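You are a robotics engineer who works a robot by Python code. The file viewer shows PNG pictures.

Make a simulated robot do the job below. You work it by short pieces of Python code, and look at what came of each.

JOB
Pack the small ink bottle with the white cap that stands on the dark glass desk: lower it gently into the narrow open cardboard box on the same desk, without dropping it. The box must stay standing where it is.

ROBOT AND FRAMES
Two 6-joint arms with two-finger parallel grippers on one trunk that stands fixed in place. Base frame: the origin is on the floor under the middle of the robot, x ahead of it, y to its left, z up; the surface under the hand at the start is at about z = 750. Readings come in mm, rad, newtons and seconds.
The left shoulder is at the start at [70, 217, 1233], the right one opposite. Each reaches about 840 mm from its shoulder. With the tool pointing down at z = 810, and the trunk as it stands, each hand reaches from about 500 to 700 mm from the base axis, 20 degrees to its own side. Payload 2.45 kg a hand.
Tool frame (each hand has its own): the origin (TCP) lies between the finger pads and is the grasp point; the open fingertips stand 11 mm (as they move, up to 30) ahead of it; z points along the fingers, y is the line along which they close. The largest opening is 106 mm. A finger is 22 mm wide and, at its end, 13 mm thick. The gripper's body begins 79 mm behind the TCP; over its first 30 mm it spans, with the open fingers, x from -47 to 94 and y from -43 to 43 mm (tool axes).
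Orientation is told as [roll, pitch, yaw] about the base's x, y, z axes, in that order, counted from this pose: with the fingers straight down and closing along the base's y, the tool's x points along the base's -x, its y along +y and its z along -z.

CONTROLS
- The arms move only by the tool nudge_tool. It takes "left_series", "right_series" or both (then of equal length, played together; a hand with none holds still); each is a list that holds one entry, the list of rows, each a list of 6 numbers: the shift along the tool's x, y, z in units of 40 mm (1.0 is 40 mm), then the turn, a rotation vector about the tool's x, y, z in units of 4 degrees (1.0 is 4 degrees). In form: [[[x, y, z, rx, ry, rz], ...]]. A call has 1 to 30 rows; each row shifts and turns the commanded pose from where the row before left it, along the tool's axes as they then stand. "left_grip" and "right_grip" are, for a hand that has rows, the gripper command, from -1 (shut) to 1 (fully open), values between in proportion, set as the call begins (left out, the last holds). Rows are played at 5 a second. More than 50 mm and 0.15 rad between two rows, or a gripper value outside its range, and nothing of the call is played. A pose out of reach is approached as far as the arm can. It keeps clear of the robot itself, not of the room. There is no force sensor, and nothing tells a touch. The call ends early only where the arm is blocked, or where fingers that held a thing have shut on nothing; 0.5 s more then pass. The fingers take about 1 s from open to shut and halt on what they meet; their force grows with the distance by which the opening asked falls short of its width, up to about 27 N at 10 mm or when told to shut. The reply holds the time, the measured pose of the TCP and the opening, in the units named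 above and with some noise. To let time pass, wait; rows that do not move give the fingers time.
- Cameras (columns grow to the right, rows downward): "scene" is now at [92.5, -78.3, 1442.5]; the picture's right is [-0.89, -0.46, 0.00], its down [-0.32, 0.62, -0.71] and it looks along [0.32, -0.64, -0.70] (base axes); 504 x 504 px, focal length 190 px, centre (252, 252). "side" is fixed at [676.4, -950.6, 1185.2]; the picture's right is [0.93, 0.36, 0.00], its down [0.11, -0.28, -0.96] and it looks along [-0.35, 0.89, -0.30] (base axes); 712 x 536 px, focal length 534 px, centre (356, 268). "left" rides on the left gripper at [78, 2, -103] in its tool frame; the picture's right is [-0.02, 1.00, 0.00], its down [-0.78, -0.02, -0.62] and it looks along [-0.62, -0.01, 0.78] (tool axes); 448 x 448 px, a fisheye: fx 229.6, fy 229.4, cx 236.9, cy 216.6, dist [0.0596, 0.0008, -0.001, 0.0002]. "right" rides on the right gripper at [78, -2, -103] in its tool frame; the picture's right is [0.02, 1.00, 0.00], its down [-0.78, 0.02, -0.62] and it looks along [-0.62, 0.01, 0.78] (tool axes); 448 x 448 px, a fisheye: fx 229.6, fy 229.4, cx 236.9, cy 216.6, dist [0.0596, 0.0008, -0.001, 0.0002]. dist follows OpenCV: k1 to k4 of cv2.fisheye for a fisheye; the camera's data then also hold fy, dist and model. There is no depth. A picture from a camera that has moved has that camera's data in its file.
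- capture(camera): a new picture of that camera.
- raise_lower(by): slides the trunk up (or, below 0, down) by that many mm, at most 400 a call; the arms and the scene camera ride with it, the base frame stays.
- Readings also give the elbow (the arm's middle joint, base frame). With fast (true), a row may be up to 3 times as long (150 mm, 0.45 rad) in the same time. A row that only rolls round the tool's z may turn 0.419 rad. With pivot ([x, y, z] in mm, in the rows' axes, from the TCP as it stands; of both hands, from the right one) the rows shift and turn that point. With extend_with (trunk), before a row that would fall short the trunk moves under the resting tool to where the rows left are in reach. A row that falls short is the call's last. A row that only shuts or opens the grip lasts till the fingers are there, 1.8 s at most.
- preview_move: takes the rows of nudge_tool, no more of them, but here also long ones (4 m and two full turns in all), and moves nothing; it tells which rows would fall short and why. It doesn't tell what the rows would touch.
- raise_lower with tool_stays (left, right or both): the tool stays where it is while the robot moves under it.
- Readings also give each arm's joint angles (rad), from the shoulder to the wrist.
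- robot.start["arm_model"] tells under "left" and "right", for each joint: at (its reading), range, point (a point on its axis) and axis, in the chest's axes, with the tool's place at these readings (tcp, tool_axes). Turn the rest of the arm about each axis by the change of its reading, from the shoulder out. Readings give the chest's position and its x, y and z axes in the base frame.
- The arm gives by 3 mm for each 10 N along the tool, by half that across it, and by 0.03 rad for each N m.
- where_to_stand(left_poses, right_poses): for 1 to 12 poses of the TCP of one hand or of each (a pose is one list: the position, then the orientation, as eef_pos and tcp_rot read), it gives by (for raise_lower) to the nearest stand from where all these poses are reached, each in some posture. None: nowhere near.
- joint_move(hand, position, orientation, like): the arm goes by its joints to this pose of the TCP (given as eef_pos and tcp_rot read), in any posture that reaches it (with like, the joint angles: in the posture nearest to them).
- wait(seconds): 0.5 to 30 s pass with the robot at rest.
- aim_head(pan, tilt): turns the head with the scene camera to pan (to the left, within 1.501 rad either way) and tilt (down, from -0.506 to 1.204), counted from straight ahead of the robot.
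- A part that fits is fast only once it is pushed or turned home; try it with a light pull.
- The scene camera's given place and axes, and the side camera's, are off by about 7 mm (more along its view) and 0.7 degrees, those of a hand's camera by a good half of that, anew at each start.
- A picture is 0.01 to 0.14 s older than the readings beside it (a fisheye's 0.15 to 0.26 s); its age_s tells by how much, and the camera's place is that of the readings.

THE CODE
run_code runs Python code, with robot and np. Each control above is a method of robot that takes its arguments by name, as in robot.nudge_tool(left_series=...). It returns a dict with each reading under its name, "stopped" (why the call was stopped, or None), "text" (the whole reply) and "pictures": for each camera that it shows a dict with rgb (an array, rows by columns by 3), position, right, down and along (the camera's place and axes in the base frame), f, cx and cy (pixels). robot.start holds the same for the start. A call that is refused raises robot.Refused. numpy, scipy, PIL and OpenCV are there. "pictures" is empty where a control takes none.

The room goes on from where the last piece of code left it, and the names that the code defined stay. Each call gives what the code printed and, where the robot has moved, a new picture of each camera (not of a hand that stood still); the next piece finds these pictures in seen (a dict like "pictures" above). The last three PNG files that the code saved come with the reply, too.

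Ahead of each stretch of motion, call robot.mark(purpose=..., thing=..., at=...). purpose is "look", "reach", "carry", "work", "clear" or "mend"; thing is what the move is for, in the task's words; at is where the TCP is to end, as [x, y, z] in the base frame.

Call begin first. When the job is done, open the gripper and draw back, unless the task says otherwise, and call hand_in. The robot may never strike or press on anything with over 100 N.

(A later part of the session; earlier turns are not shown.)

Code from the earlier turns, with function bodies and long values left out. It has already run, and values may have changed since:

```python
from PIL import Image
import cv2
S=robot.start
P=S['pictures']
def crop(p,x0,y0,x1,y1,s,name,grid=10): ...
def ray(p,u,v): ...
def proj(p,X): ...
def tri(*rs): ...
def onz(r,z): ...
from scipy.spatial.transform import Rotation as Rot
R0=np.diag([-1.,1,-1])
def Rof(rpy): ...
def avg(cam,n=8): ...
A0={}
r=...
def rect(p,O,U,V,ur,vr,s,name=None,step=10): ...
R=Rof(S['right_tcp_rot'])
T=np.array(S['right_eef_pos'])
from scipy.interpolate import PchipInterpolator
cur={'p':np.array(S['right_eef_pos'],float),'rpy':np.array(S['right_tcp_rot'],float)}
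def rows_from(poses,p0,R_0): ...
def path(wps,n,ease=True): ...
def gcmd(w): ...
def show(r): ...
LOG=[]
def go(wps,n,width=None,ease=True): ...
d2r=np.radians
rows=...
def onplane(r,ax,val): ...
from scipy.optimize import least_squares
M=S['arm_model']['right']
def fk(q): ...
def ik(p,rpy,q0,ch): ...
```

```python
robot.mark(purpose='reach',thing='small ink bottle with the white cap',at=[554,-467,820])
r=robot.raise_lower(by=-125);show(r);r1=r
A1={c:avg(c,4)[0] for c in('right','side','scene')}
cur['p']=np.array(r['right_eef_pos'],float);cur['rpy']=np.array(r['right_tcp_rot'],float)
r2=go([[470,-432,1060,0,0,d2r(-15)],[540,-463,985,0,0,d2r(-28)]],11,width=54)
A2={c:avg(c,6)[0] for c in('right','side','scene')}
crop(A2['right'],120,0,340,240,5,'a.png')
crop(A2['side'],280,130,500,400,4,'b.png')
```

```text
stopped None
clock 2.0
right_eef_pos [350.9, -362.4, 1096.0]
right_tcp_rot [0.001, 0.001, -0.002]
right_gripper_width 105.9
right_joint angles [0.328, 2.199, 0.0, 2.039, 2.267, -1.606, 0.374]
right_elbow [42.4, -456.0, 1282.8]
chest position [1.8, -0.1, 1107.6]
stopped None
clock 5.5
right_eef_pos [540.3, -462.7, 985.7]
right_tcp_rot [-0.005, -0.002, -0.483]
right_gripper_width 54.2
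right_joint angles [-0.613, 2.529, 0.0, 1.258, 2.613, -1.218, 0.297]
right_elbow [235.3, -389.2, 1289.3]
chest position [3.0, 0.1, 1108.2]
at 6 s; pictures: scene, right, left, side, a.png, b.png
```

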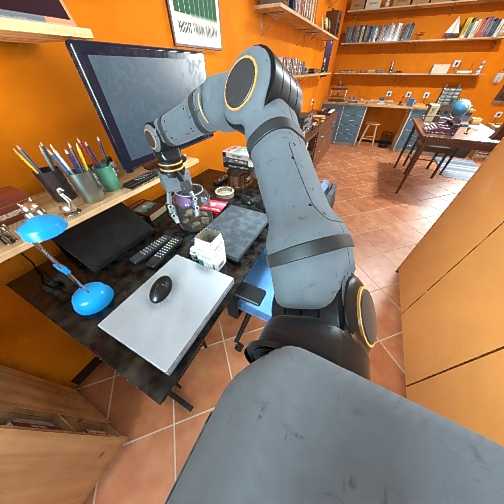

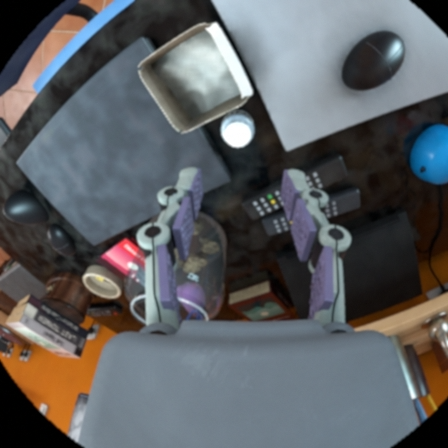

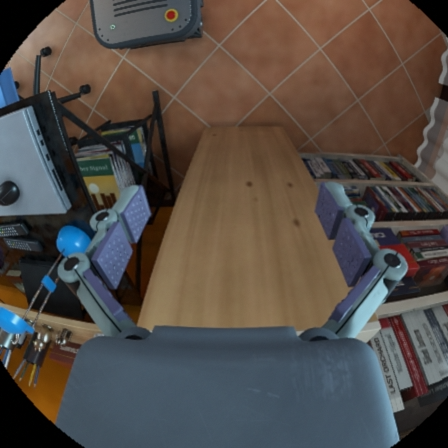

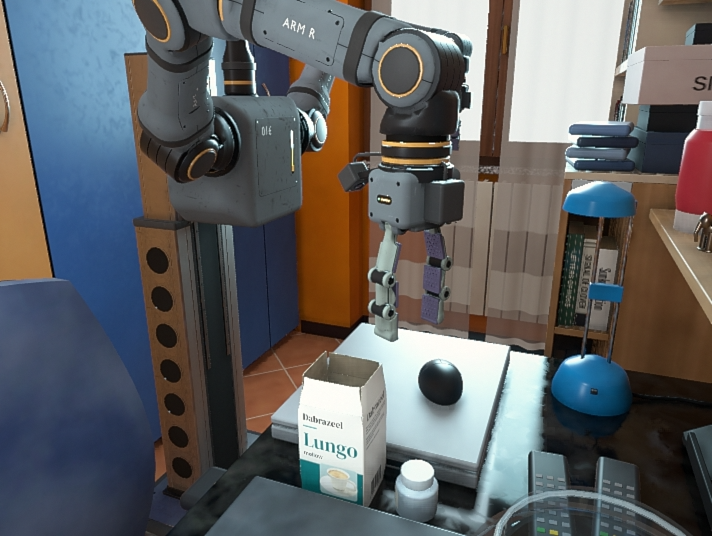

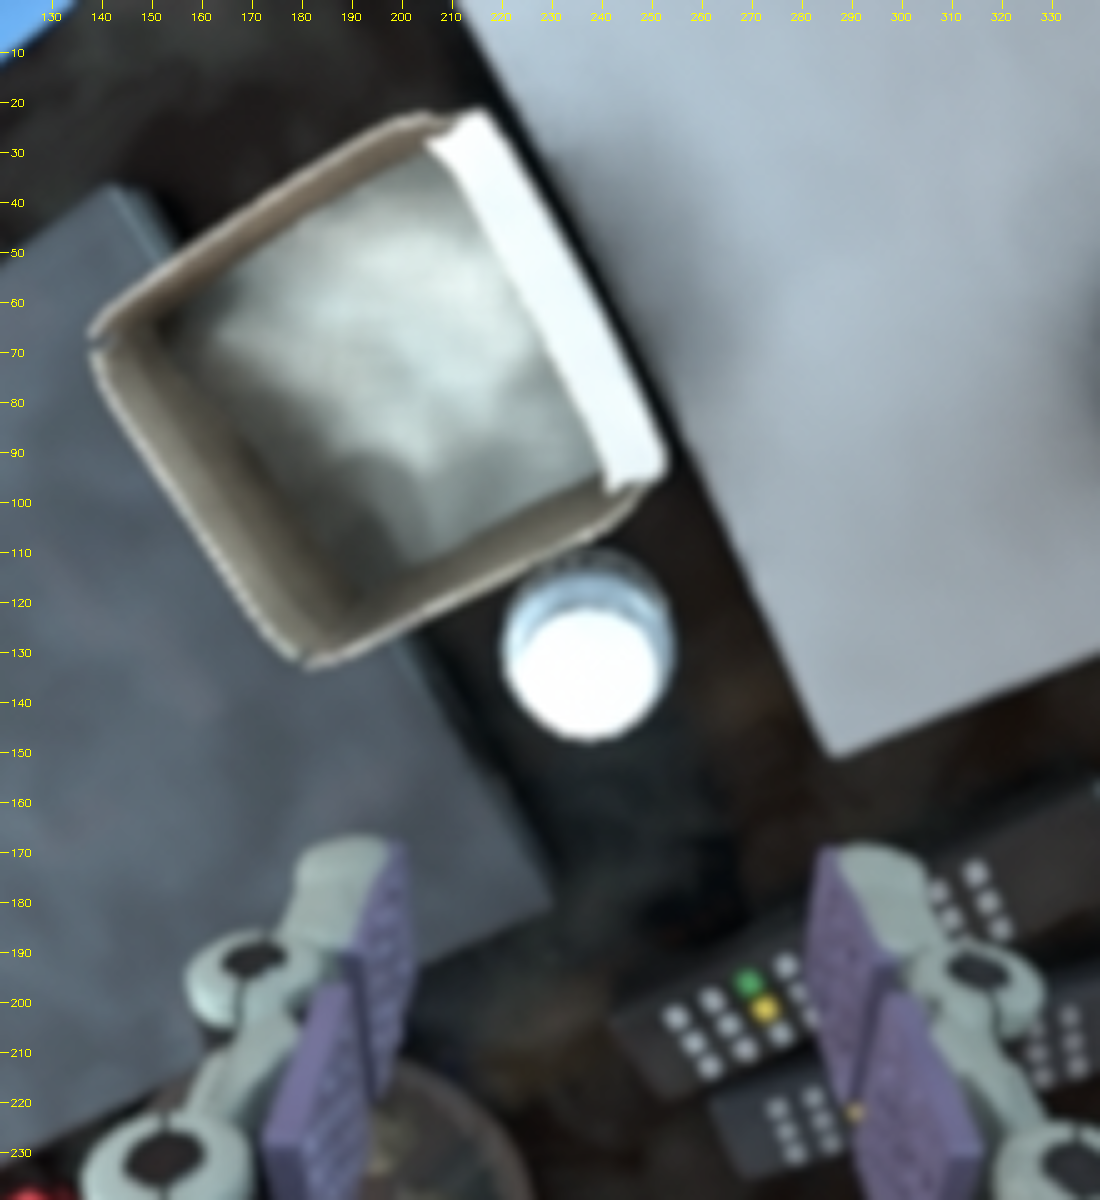

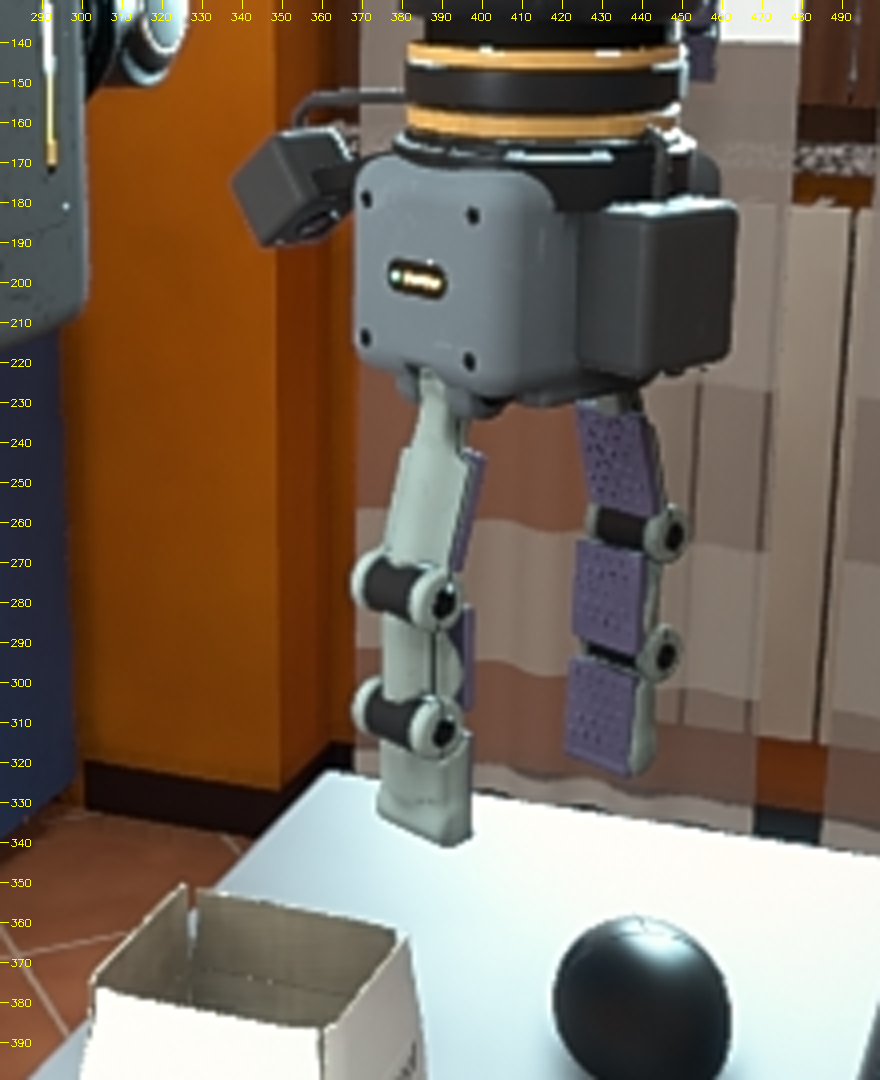

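```python
crop(A1['right'],130,120,230,230,10,'a.png',5)
crop(A2['right'],130,10,270,155,8,'b.png',5)
crop(A2['right'],125,155,365,345,5,'c.png',10)
for A,rr in((A0,S),(A1,r1),(A2,r2)):
    R=Rof(rr['right_tcp_rot']);T=np.array(rr['right_eef_pos']);p=A['right']
    print(p['position'],(R.T@(p['position']-T)).round(1),(R.T@p['right']).round(4),(R.T@p['along']).round(4))
```

```text
[ 273.1 -364.2 1322.2] [  77.7   -2.9 -100.4] [0.0237 0.9998 0.0011] [-0.6226  0.014   0.7825]
[ 274.4 -365.1 1198. ] [  76.6   -2.8 -101.9] [0.0227 0.9998 0.0015] [-0.6224  0.0129  0.7826]
[ 471.2 -428.1 1086.8] [  77.1   -2.  -101.2] [2.230e-02 9.997e-01 3.000e-04] [-0.6188  0.0136  0.7855]
at 6 s; pictures: a.png, b.png, c.png
```

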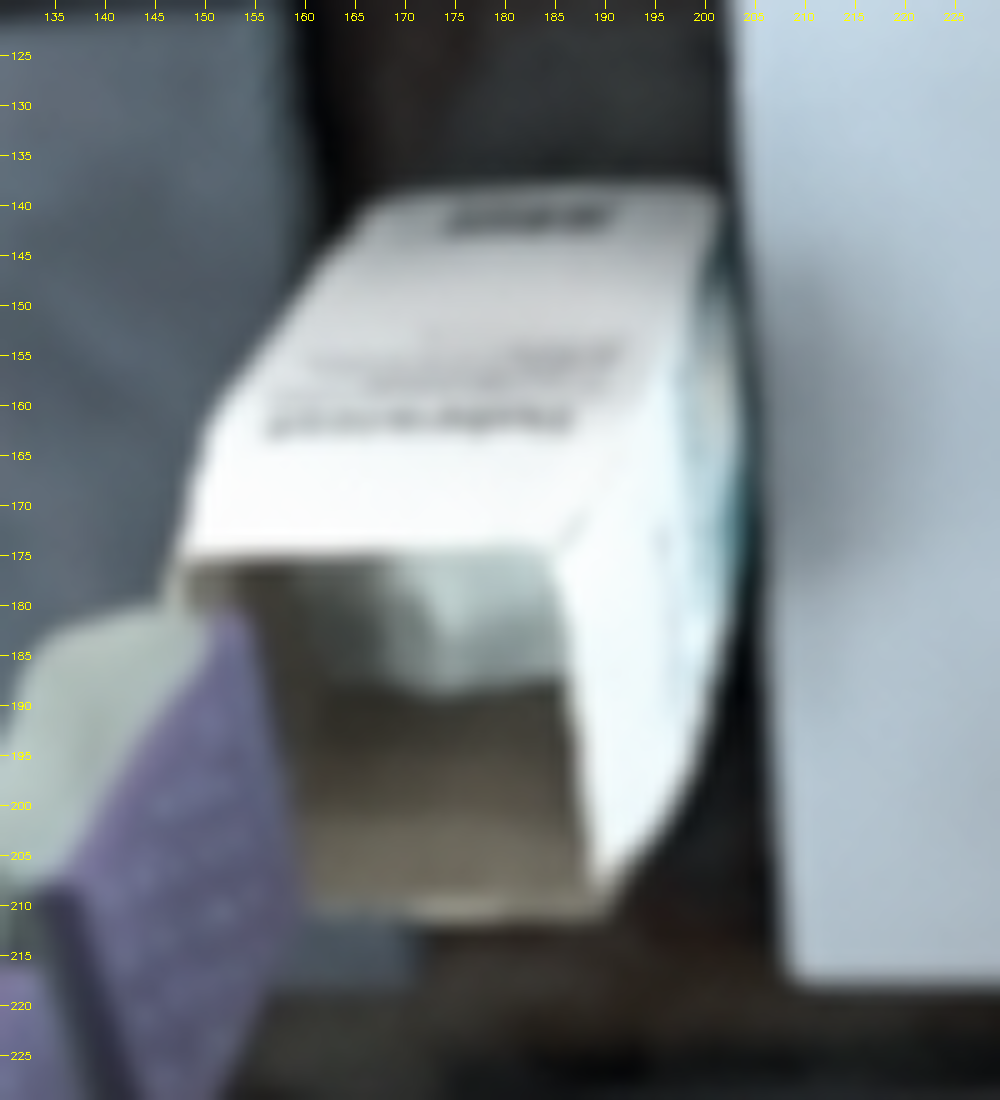

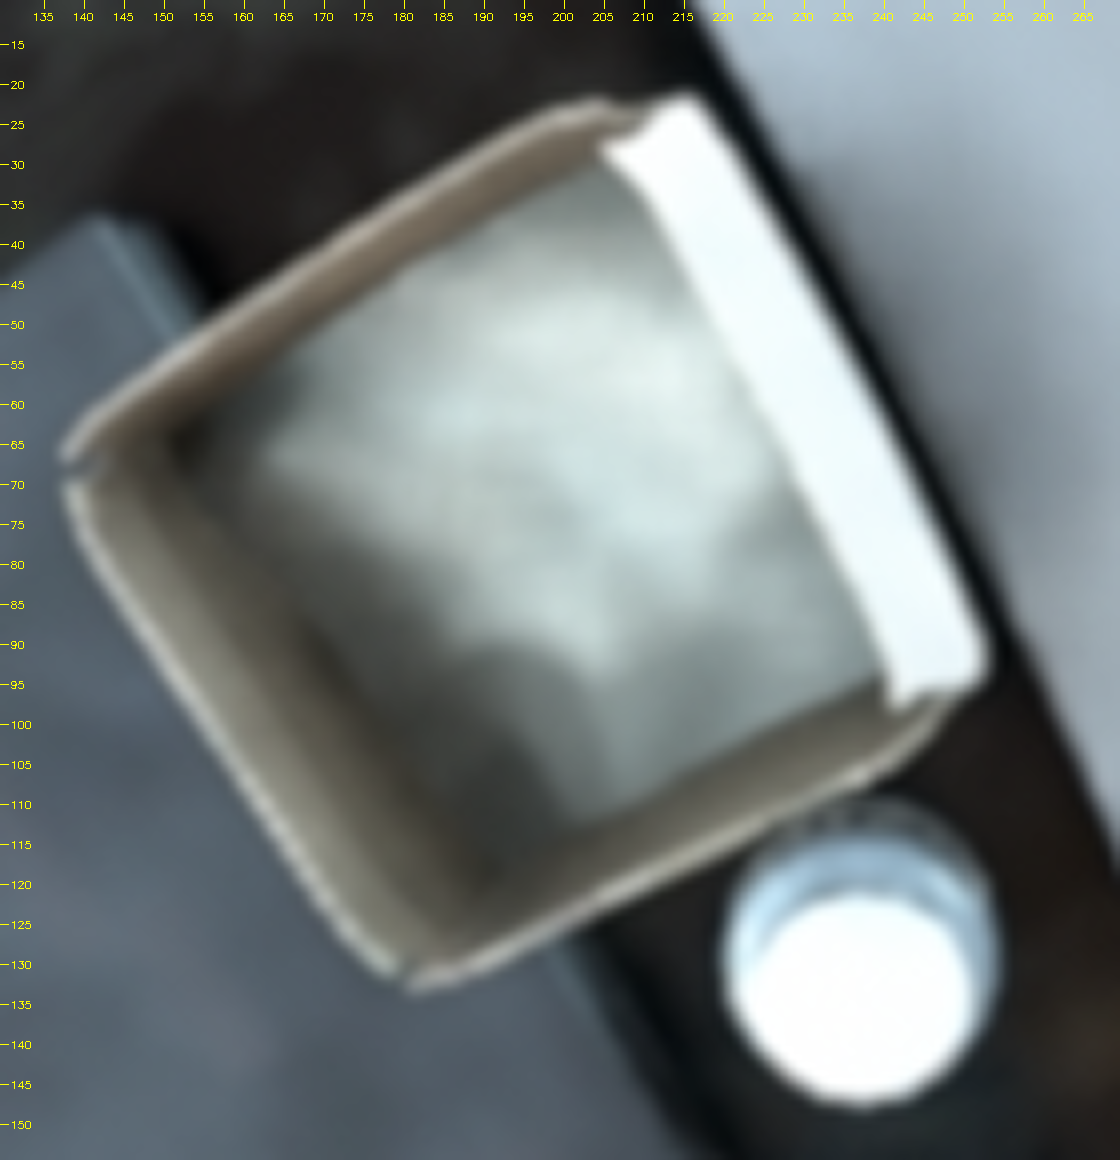

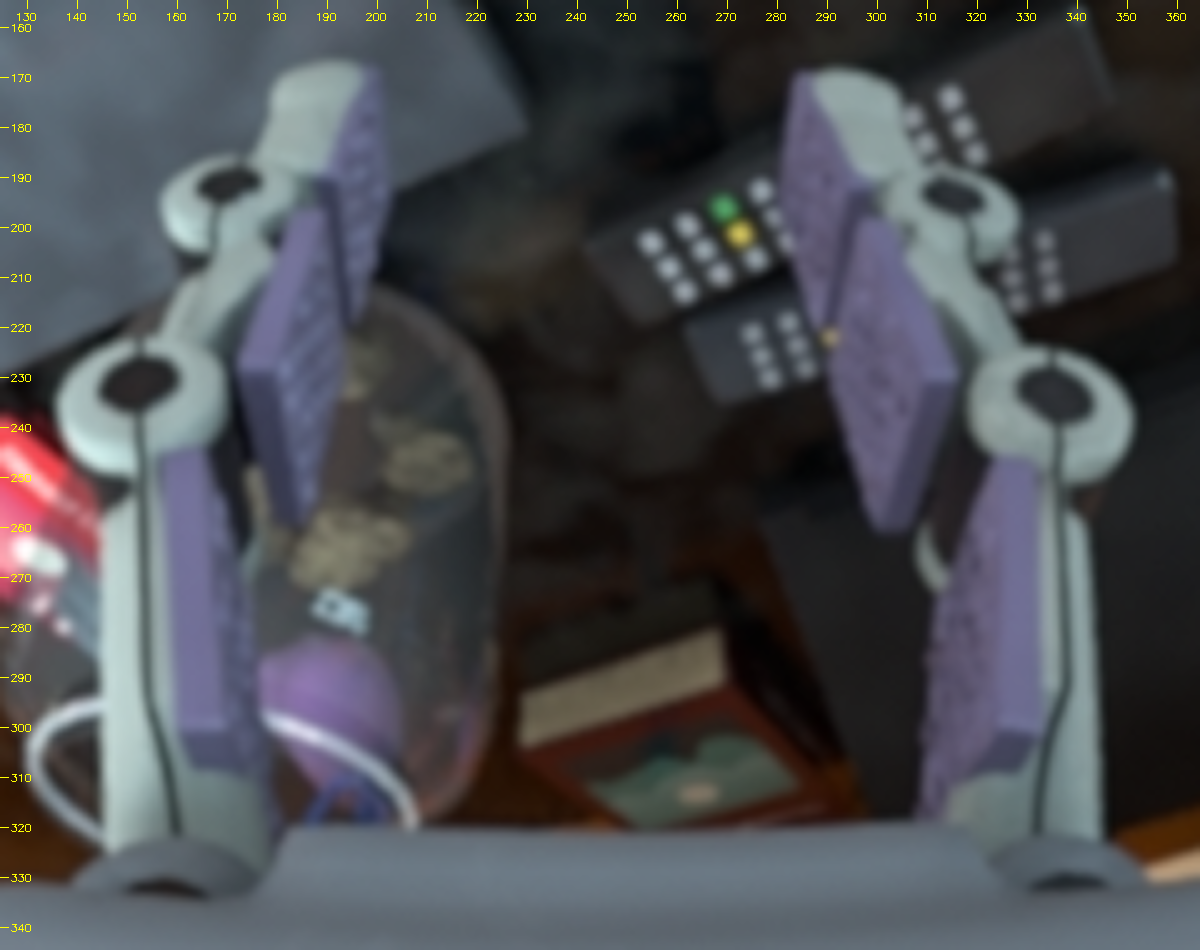

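```python
crop(A2['side'],360,245,460,345,10,'a.png',5)
crop(A1['right'],0,60,448,330,3,'b.png',20)
crop(A2['scene'],140,170,250,290,9,'c.png',5)
```

```text
at 6 s; pictures: a.png, b.png, c.png
```

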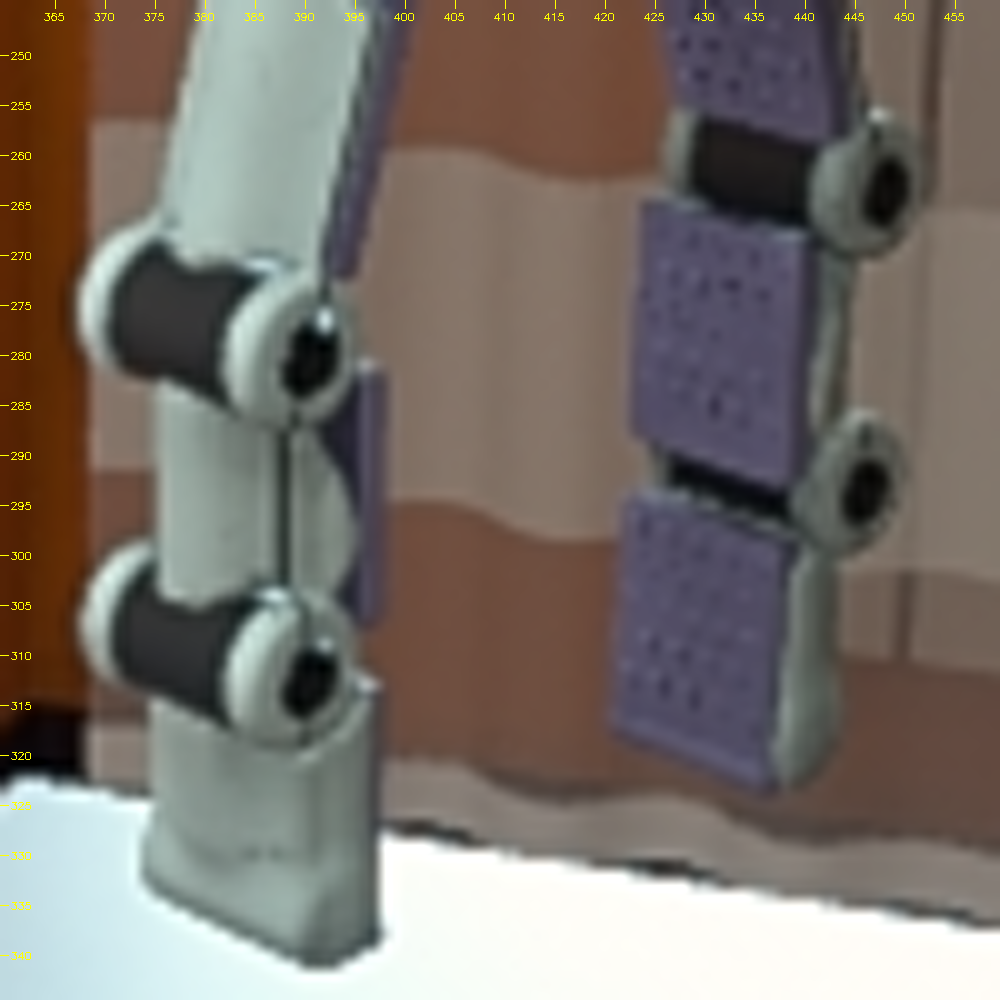

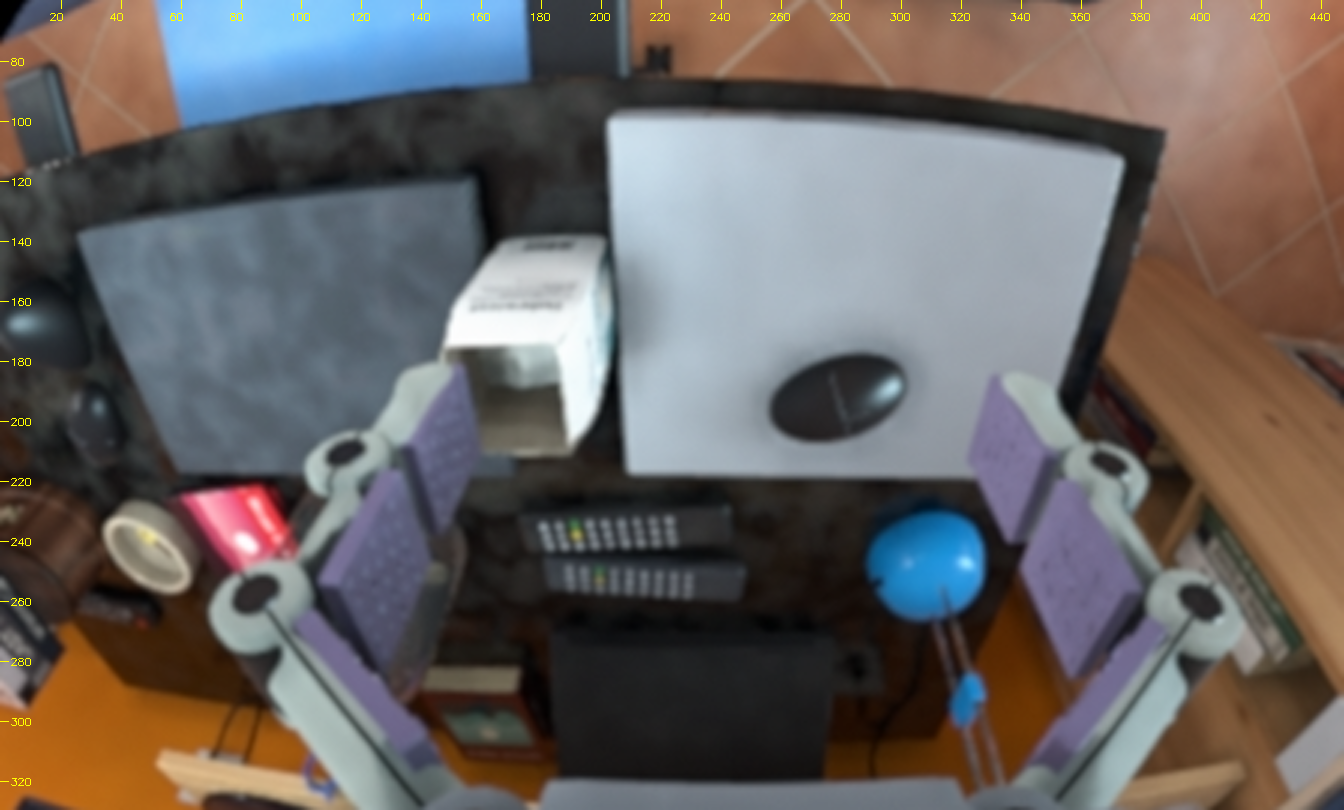

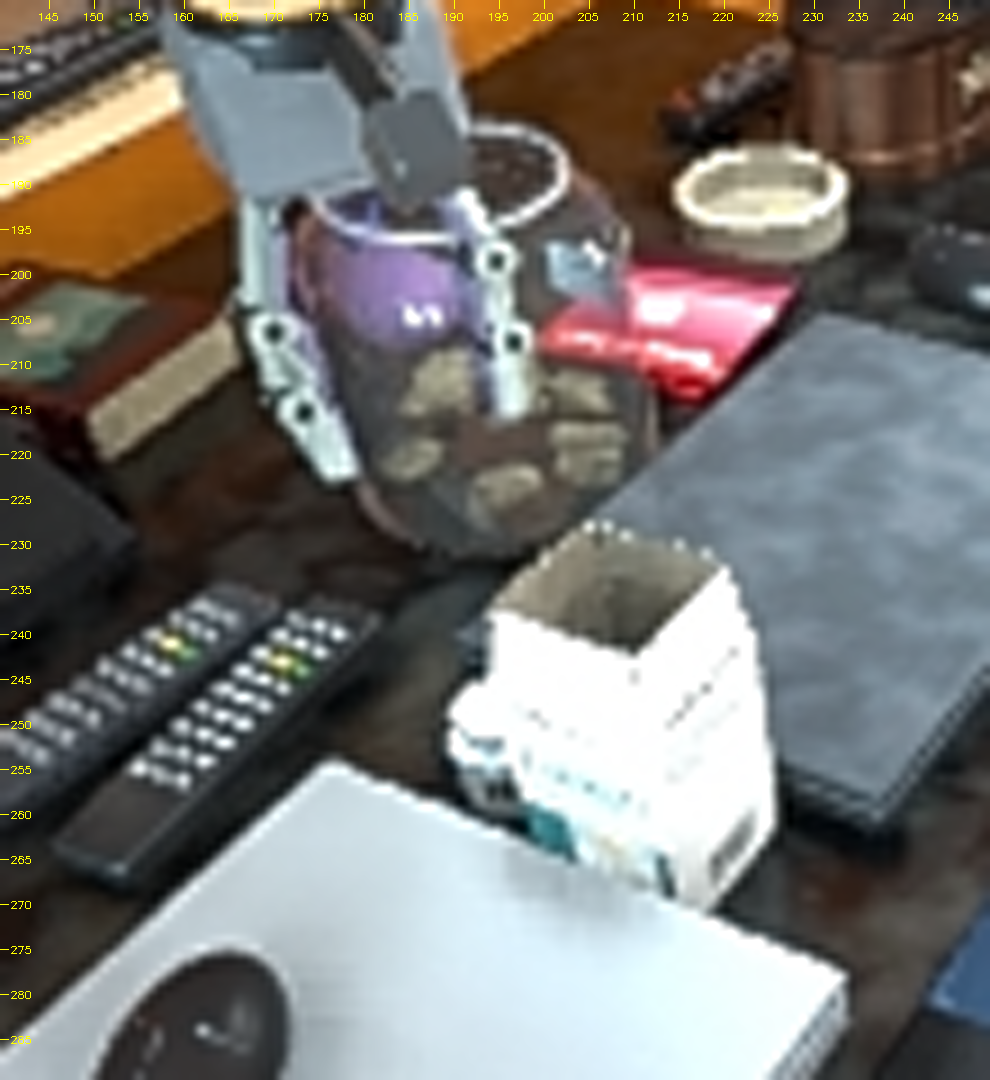

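```python
def camR(p): 
    U,_,Vt=np.linalg.svd(np.stack([p['right'],p['down'],p['along']],1));return U@Vt
views=[A0,A1,A2];reads=[S,r1,r2]
Rm0=Rot.from_matrix([Rof(rr['right_tcp_rot']).T@camR(A['right']) for A,rr in zip(views,reads)]).mean().as_matrix()
tm0=np.array([77.3,-2.5,-101.3])
OB={ # name: {(cam,view):(u,v)}
'L1':{('side',0):(475.5,463),('right',0):(212.7,190.8),('right',1):(208.5,218),('right',2):(286.3,151.8),('scene',0):(183.5,273.3),('scene',2):(176,253.8)},
'L2':{('side',0):(271,418),('right',0):(210,89),('right',1):(202.3,98.3),('scene',0):(235.5,297),('scene',2):(233.5,278)},
'L3':{('side',0):(361.5,322.3),('right',0):(350,99),('right',1):(374.5,112),('scene',0):(180.5,385)},
'L4':{('side',0):(510,345.5),('scene',0):(118,341.3)},
'G1':{('side',0):(256.5,476),('right',0):(172.5,106),('right',1):(157.5,118),('right',2):(141.5,36.5),('scene',2):(237,258)},
'G2':{('right',0):(181,192),('right',1):(171.5,218),('right',2):(230,180.5),('scene',0):(195.5,260)},
'Bmm':{('side',0):(303,375.5),('right',0):(167,146),('right',1):(147,175),('right',2):(138,68),('scene',2):(220.5,232.5)},
'Bpm':{('side',0):(360,386.5),('right',0):(171,177),('right',2):(180,132),('scene',2):(205,227.5)},
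'Bpp':{('side',0):(378.3,361.7),('right',0):(199,174),('right',1):(188.7,207.5),('right',2):(241.5,97.5),('scene',2):(194.5,237.5)},
'Bmp':{('side',0):(329,351.7),('right',1):(185,176),('right',2):(205.5,28.3),('scene',2):(210,242)},
'Bmp2':{('side',0):(325.5,350.5),('right',2):(205,22.3)},
'cap':{('side',0):(417,470.2),('right',2):(236.8,134.5)},
'yel':{('side',0):(553.5,532),('right',1):(191.7,237.5),('right',2):(272.5,201.3),('scene',2):(171,243)},
'grn':{('side',0):(541,530),('right',1):(191.3,234),('right',2):(269.3,196)},
}
# finger features: (kind, sx, sy, cam, view, u, v); kind d=distal knuckle, p=proximal knuckle, t=pad tip corner
FO=[('d',1,-1,'right',1,114.5,210.5),('d',1,1,'right',1,369.2,213.8),('p',1,-1,'right',1,84.8,257.5),('p',1,1,'right',1,399.8,260.2),('t',1,-1,'right',1,153.5,181.8),('t',1,1,'right',1,330.2,185.2),
('d',1,-1,'right',2,170.3,191.3),('d',1,1,'right',2,315.1,193.5),('p',1,-1,'right',2,152.3,231.3),('p',1,1,'right',2,335.7,233.1),('t',1,-1,'right',2,199.9,168.3),('t',1,1,'right',2,283.7,169.1),
('d',-1,-1,'side',2,390.7,312.5),('d',-1,1,'side',2,446.3,293.2),('p',-1,-1,'side',2,390.7,280.2),('p',-1,1,'side',2,448.2,263.4),('t',-1,-1,'side',2,397.7,338.5),('t',-1,1,'side',2,436,324),('t',1,1,'side',2,420.7,318),
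('d',-1,-1,'side',0,261.2,36.5),('d',-1,1,'side',0,316.5,47),('p',-1,1,'side',0,316.4,19),('t',1,1,'side',0,297,74),('t',-1,1,'side',0,312,74),
('d',1,1,'scene',2,173.4,215.3),('d',1,-1,'scene',2,196.7,207.4),('p',1,1,'scene',2,170,206.3),('p',1,-1,'scene',2,194.7,198.5)]
gst={0:0,1:0,2:1}
def setcam(p,Rc,t):
    q=dict(p);q['position']=t;q['right'],q['down'],q['along']=Rc.T;return q
def BA(verbose=True):
    names=list(OB);nv=len(views);ng=max(gst.values())+1
    X0=[tri(*[ray(views[v][c],*uv) for (c,v),uv in OB[n].items()])[0] for n in names]
    def unpack(x):
        h,s,c=x[:6],x[6:12],x[12:18];e=x[18:18+6*nv].reshape(nv,6);k=18+6*nv
        kx,px=x[k:k+2];g=x[k+2:k+2+6*ng].reshape(ng,6);X=x[k+2+6*ng:].reshape(-1,3)
        tools=[];cams={}
        for v in range(nv):
            Rt=Rot.from_rotvec(e[v,3:]/1000).as_matrix()@Rof(reads[v]['right_tcp_rot']);Tt=np.array(reads[v]['right_eef_pos'])+e[v,:3];tools.append((Rt,Tt))
            cams['right',v]=setcam(views[v]['right'],Rt@Rot.from_rotvec(h[3:]/1000).as_matrix()@Rm0,Tt+Rt@(tm0+h[:3]))
            for nm,d in(('side',s),('scene',c)):
                p=views[v][nm];cams[nm,v]=setcam(p,Rot.from_rotvec(d[3:]/1000).as_matrix()@camR(p),p['position']+d[:3])
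        return h,s,c,e,kx,px,g,X,tools,cams
    def res(x,lab=False):
        h,s,c,e,kx,px,g,X,tools,cams=unpack(x);o=[];L=[]
        for n,Xi in zip(names,X):
            for key,uv in OB[n].items(): o.append((proj(cams[key],Xi)[0]-uv)/0.6);L.append((n,key))
        for kd,sx,sy,cn,v,u,w in FO:
            G=g[gst[v]];W=reads[v]['right_gripper_width']/2
            loc={'d':[sx*kx,sy*(W+G[0]),G[1]],'p':[sx*kx,sy*(W+G[2]),G[3]],'t':[sx*px,sy*(W+G[4]),G[5]]}[kd]
            o.append((proj(cams[cn,v],tools[v][1]+tools[v][0]@loc)[0]-(u,w))/(0.8 if kd=='t' else 0.5));L.append((kd,sx,sy,cn,v))
        if lab: return L,o
        pri=[h[:3]/3,h[3:]/6,s[:3]/7,s[3:]/10,c[:3]/7,c[3:]/10,(e[:,:3]/0.5).ravel(),(e[:,3:]/2).ravel(),[(px-10.5)/0.7,(g[0,5]-11)/1.0,g[0,4]/0.5,g[1,4]/0.5],g[2:,4]/1.5]
        return np.concatenate(o+pri)
    x0=np.r_[np.zeros(18+6*nv),13,10.5,np.tile([12,-10,12,-40,0,20],ng),np.ravel(X0)]
    s_=least_squares(res,x0,loss='soft_l1',f_scale=1.5)
    h,s,c,e,kx,px,g,X,tools,cams=unpack(s_.x)
    if verbose:
        np.set_printoptions(suppress=True,precision=2)
        print('h',h,'\ns',s,'\nc',c,'\ne',e,'\nkx,px',kx,px,'\ng',g)
        for n,Xi in zip(names,X): print(n,Xi.round(1))
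        L,o=res(s_.x,True);print('rms',np.sqrt(np.mean(np.square(o))),[(l,a.round(1)) for l,a in zip(L,o) if np.abs(a).max()>2])
    return dict(zip(names,X)),tools,cams,(h,g)
PT,TL,CM,HG=BA()
rect(CM['right',2],[0,0,PT['Bpp'][2]],[1,0,0],[0,1,0],(415,525),(-515,-410),9,'a.png')
Rt,Tt=TL[2]
rect(CM['right',2],Tt+Rt[:,0]*11,Rt[:,1],Rt[:,2],(-60,60),(-80,40),8,'b.png')
rect(CM['right',2],[0,0,PT['cap'][2]],[1,0,0],[0,1,0],(410,590),(-520,-410),6,'c.png')
```

```text
h [ 0.73 -2.53 -4.29 -2.91 -4.    3.52] 
s [ -0.41   2.54  -4.04 -10.87   1.69   6.12] 
c [  4.79   4.04   6.36  -2.32  -1.83 -14.08] 
e [[-0.17 -0.19 -0.33 -1.5   0.41 -0.19]
 [ 0.31  0.16  0.61 -0.04 -2.85  2.54]
 [-0.14 -0.   -0.19  0.91  0.89 -1.31]] 
kx,px 12.428182202633726 10.538244453259194 
g [[ 12.58 -19.9   13.32 -51.95   0.73  11.4 ]
 [ 12.58  -2.21  13.36 -34.46   0.34  29.23]]
L1 [ 611.8 -425.5  785.7]
L2 [ 344.4 -425.3  779.9]
L3 [343.3 -94.3 781. ]
L4 [612.5 -96.6 782.6]
G1 [ 381.2 -520.9  771.5]
G2 [ 626.4 -522.1  771.5]
Bmm [ 435.7 -501.7  900.5]
Bpm [ 500.4 -501.2  901.1]
Bpp [ 498.8 -441.7  899.5]
Bmp [ 438.1 -441.1  900.7]
Bmp2 [ 433.6 -439.2  900.4]
cap [ 556. -475.  796.]
yel [ 698.5 -477.8  765.4]
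grn [ 686.8 -478.4  764.2]
rms 0.7214798695822553 [(('G1', ('right', 0)), array([-2.4,  0.5])), (('G1', ('right', 1)), array([-4.4,  1.2])), (('Bpm', ('right', 0)), array([ 0.8, -3.8]))]
at 6 s; pictures: a.png, b.png, c.png
```

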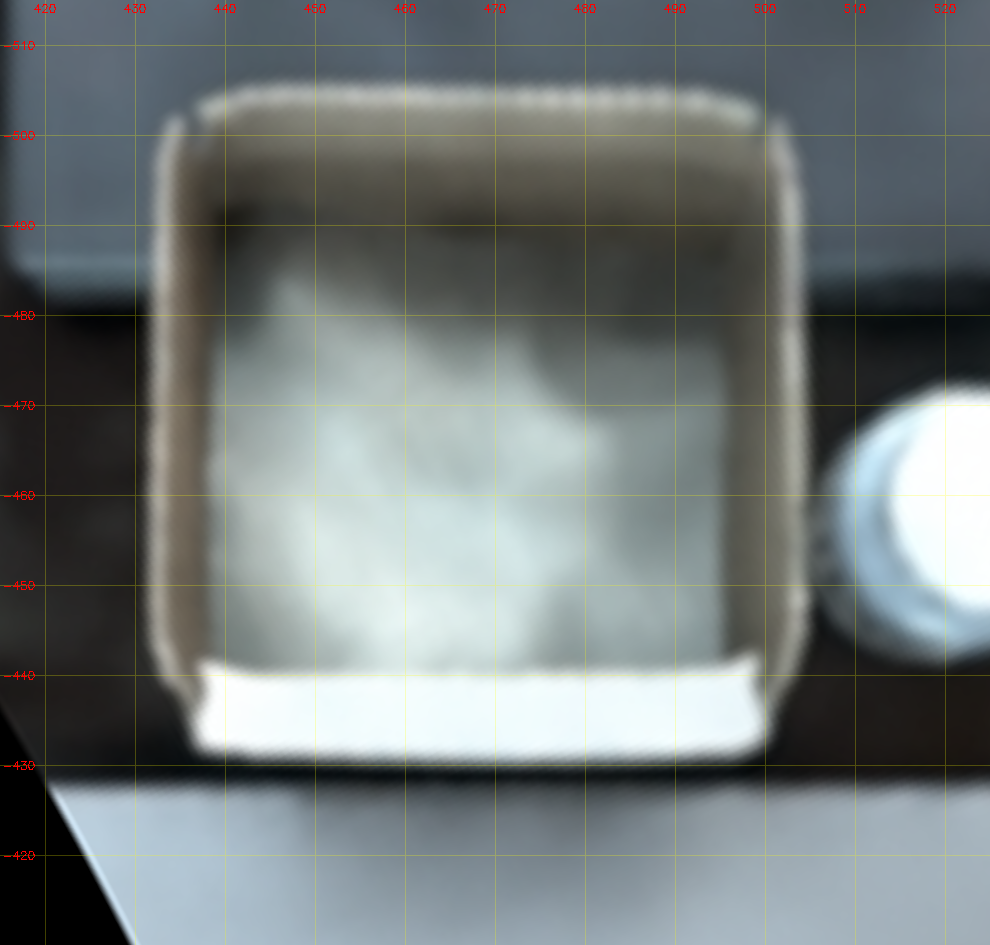

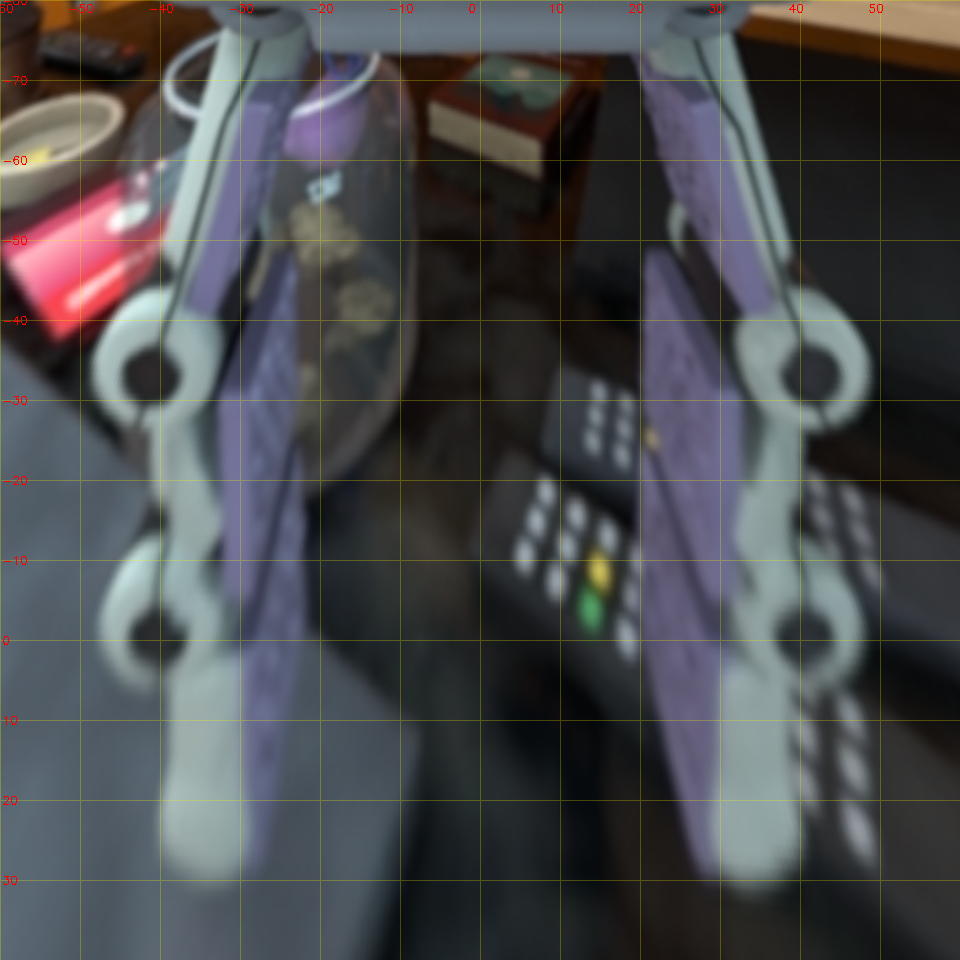

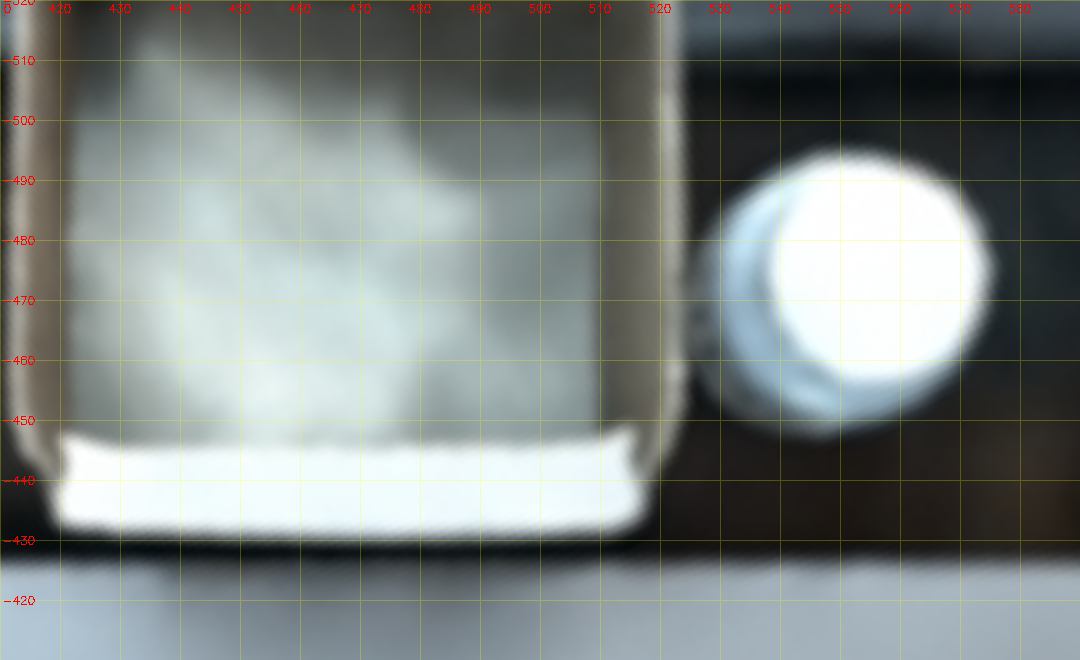

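```python
rowsI=[]
for z in(805,815,825,835):
    ims=[]
    for v in range(3):
        im=rect(CM['right',v],[0,0,z],[1,0,0],[0,1,0],(425,520),(-515,-430),4)
        ims.append(im)
    rowsI.append(np.hstack(ims))
Image.fromarray(np.vstack(rowsI)).save('a.png')
def overlay(p,curves,x0,y0,x1,y1,s,name):
    im=cv2.resize(np.ascontiguousarray(p['rgb'][y0:y1,x0:x1]),None,fx=s,fy=s,interpolation=cv2.INTER_CUBIC)
    for C in curves:
        q=(proj(p,C)-[x0,y0]+0.5)*s
        for a in q: cv2.circle(im,(int(a[0]),int(a[1])),1,(255,0,0),-1)
    Image.fromarray(im).save(name)
def circ(c,r,z):
    t=np.linspace(0,2*np.pi,60);return np.stack([c[0]+r*np.cos(t),c[1]+r*np.sin(t),0*t+z],1)
c=PT['cap']
overlay(CM['side',0],[circ(c,18,796),circ(c,18,783.5),circ(c,23.5,777),circ(c,23.5,749)],380,445,455,530,12,'b.png')
print('edge v1/v2',tri(ray(CM['right',1],182,188),ray(CM['right',2],224,101)))
for z in (810,815,820,825,830): print(z,onz(ray(CM['right',0],190,161.5),z),onz(ray(CM['right',1],178,188.5),z),onz(ray(CM['right',2],222,102),z),onz(ray(CM['right',2],180,43),z),onz(ray(CM['right',2],169,91),z))
for z in (745,750): print(z,onz(ray(CM['right',1],202,138.5),z),onz(ray(CM['right',1],166,139.5),z),onz(ray(CM['right',1],184,138),z),onz(ray(CM['side',0],375,491),z))
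```

```text
edge v1/v2 (array([ 504.1, -466.3,  828.5]), [1.5, 1.5])
810 [ 512.3 -477.6  810. ] [ 516.4 -481.2  810. ] [ 507. -470.  810.] [ 423.3 -478.3  810. ] [ 464.3 -518.5  810. ]
815 [ 510.  -476.5  815. ] [ 513.3 -479.8  815. ] [ 506.3 -469.3  815. ] [ 424.1 -477.4  815. ] [ 464.4 -516.9  815. ]
820 [ 507.7 -475.4  820. ] [ 510.2 -478.3  820. ] [ 505.7 -468.6  820. ] [ 424.9 -476.6  820. ] [ 464.4 -515.3  820. ]
825 [ 505.4 -474.4  825. ] [ 507.1 -476.9  825. ] [ 505.  -467.9  825. ] [ 425.7 -475.7  825. ] [ 464.5 -513.8  825. ]
830 [ 503.  -473.3  830. ] [ 504.  -475.4  830. ] [ 504.3 -467.2  830. ] [ 426.6 -474.9  830. ] [ 464.6 -512.2  830. ]
745 [ 434.  -435.1  745. ] [ 434.3 -512.1  745. ] [ 432.2 -472.9  745. ] [ 504.5 -465.3  745. ]
750 [ 432.3 -434.3  750. ] [ 432.5 -510.5  750. ] [ 430.5 -471.7  750. ] [ 506.4 -470.8  750. ]
at 6 s; pictures: a.png, b.png
```

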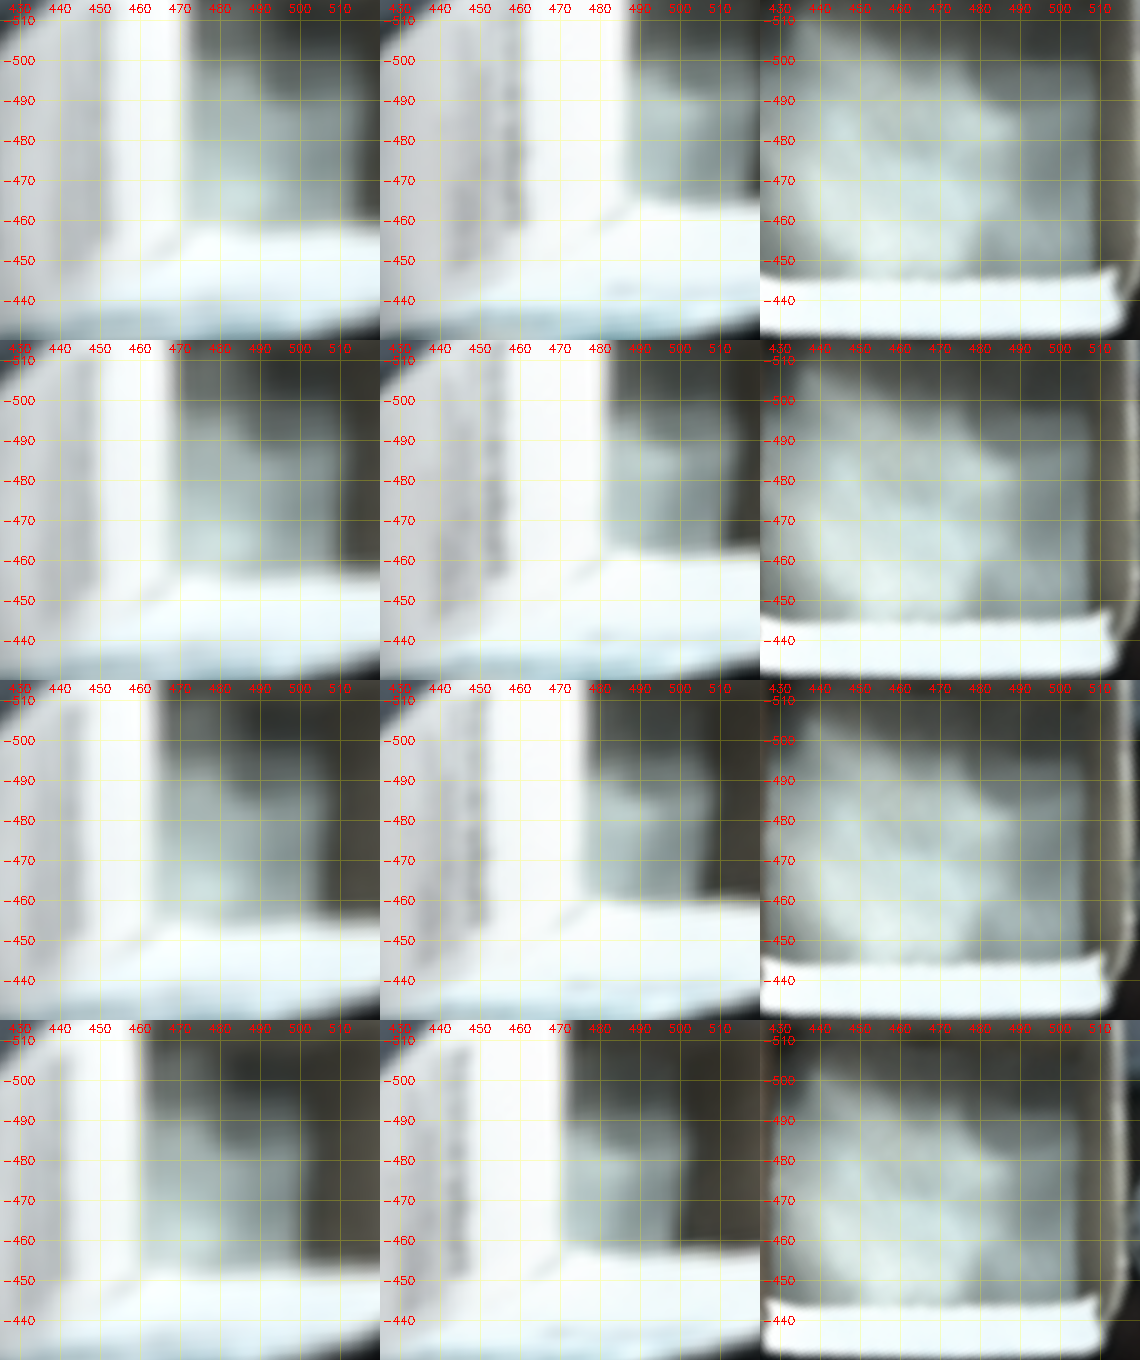

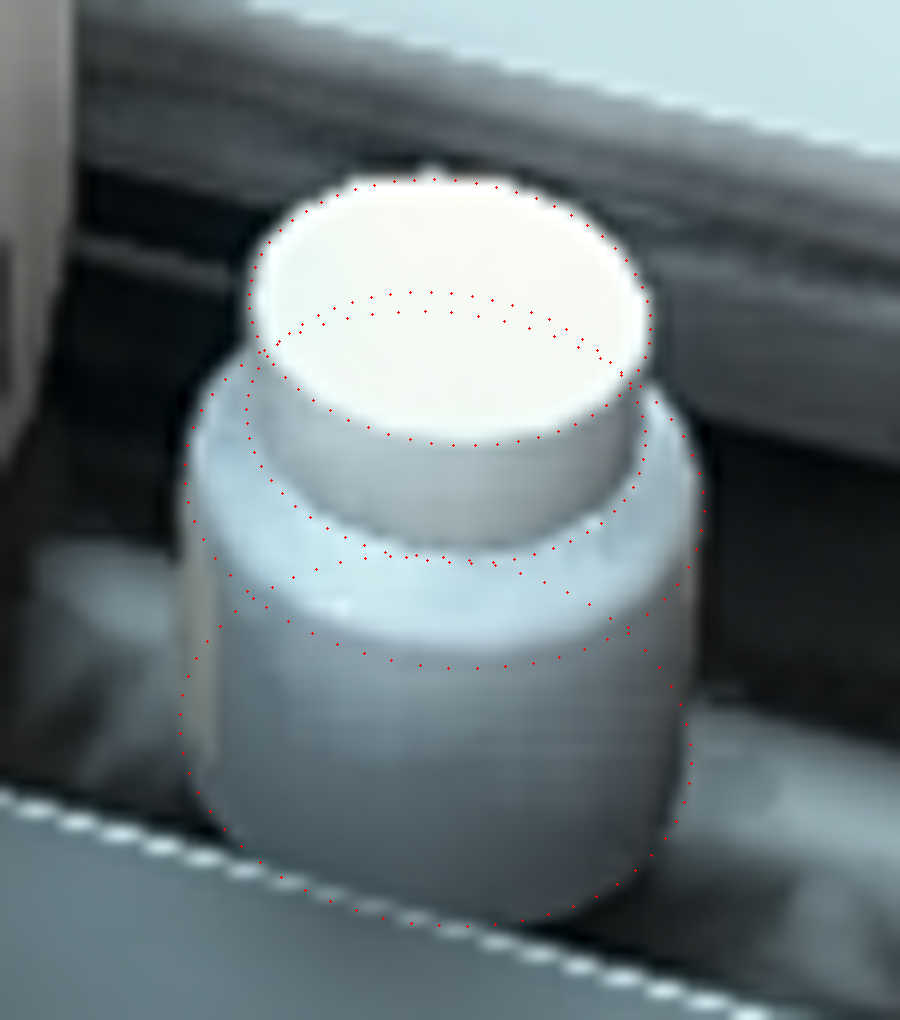

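```python
X=tri(ray(CM['side',2],346,191),ray(CM['scene',2],190,192))
print('cam low corner',X,TL[2][0].T@(X[0]-TL[2][1]))
rows,Q=path([[556,-475,900,0,0,d2r(-28)],[556,-475,819,0,0,d2r(-28)],[556,-475,960,0,0,d2r(-28)],[530,-474,995,0,0,d2r(-35)],[468,-472,990,0,0,d2r(-50)],[468,-472,895,0,0,d2r(-50)]],30,False)
print(robot.preview_move(right_series=[rows])['text'])
ch=np.array(r2['chest position']);q=np.array(r2['right_joint angles'])
print(fk(q)[0]+ch)
for z in (985,950,900,850,820):
    q,pts,e=ik(np.array([556,-475,z]),[0,0,d2r(-28)],q,ch);print(z,np.round(q,3).tolist())
for th in (0,30,36,38,40,42,45):
    a=d2r(th);print(th,[(round(34.75-L*np.cos(a)-11*np.sin(a),1),round(31.5-L*np.sin(a)-11*np.cos(a),1)) for L in(30.5,37.3)])
rowsI=[]
for z in(826,832,838,844):
    ims=[]
    for v in range(3):
        p=dict(CM['right',v]);g=p['rgb'].astype(float).mean(2)
        d=cv2.GaussianBlur(g,(0,0),0.5 if v<2 else 1.5)-cv2.GaussianBlur(g,(0,0),(2.2,2.6,5)[v])
        p['rgb']=np.repeat(np.clip(128+d*9,0,255).astype(np.uint8)[...,None],3,2)
        ims.append(rect(p,[0,0,z],[1,0,0],[0,1,0],(425,520),(-515,-430),4))
    rowsI.append(np.hstack(ims))
Image.fromarray(np.vstack(rowsI)).save('a.png')
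```

```text
cam low corner (array([ 454.8, -424.4, 1085.6]), [0.1, 0.1]) [  93.3    -6.31 -100.13]
every row is in reach
[ 539.47 -461.85  988.78]
985 [-0.715, 2.553, 0.0, 1.115, 2.685, -1.256, 0.228]
950 [-0.762, 2.54, 0.0, 1.148, 2.681, -1.177, 0.234]
900 [-0.85, 2.531, 0.0, 1.169, 2.695, -1.072, 0.23]
850 [-0.96, 2.535, 0.0, 1.159, 2.735, -0.976, 0.209]
820 [-1.036, 2.544, 0.0, 1.137, 2.774, -0.924, 0.188]
0 [(np.float64(4.2), np.float64(20.5)), (np.float64(-2.5), np.float64(20.5))]
30 [(np.float64(2.8), np.float64(6.7)), (np.float64(-3.1), np.float64(3.3))]
36 [(np.float64(3.6), np.float64(4.7)), (np.float64(-1.9), np.float64(0.7))]
38 [(np.float64(3.9), np.float64(4.1)), (np.float64(-1.4), np.float64(-0.1))]
40 [(np.float64(4.3), np.float64(3.5)), (np.float64(-0.9), np.float64(-0.9))]
42 [(np.float64(4.7), np.float64(2.9)), (np.float64(-0.3), np.float64(-1.6))]
45 [(np.float64(5.4), np.float64(2.2)), (np.float64(0.6), np.float64(-2.7))]
at 6 s; pictures: scene, side, a.png
```

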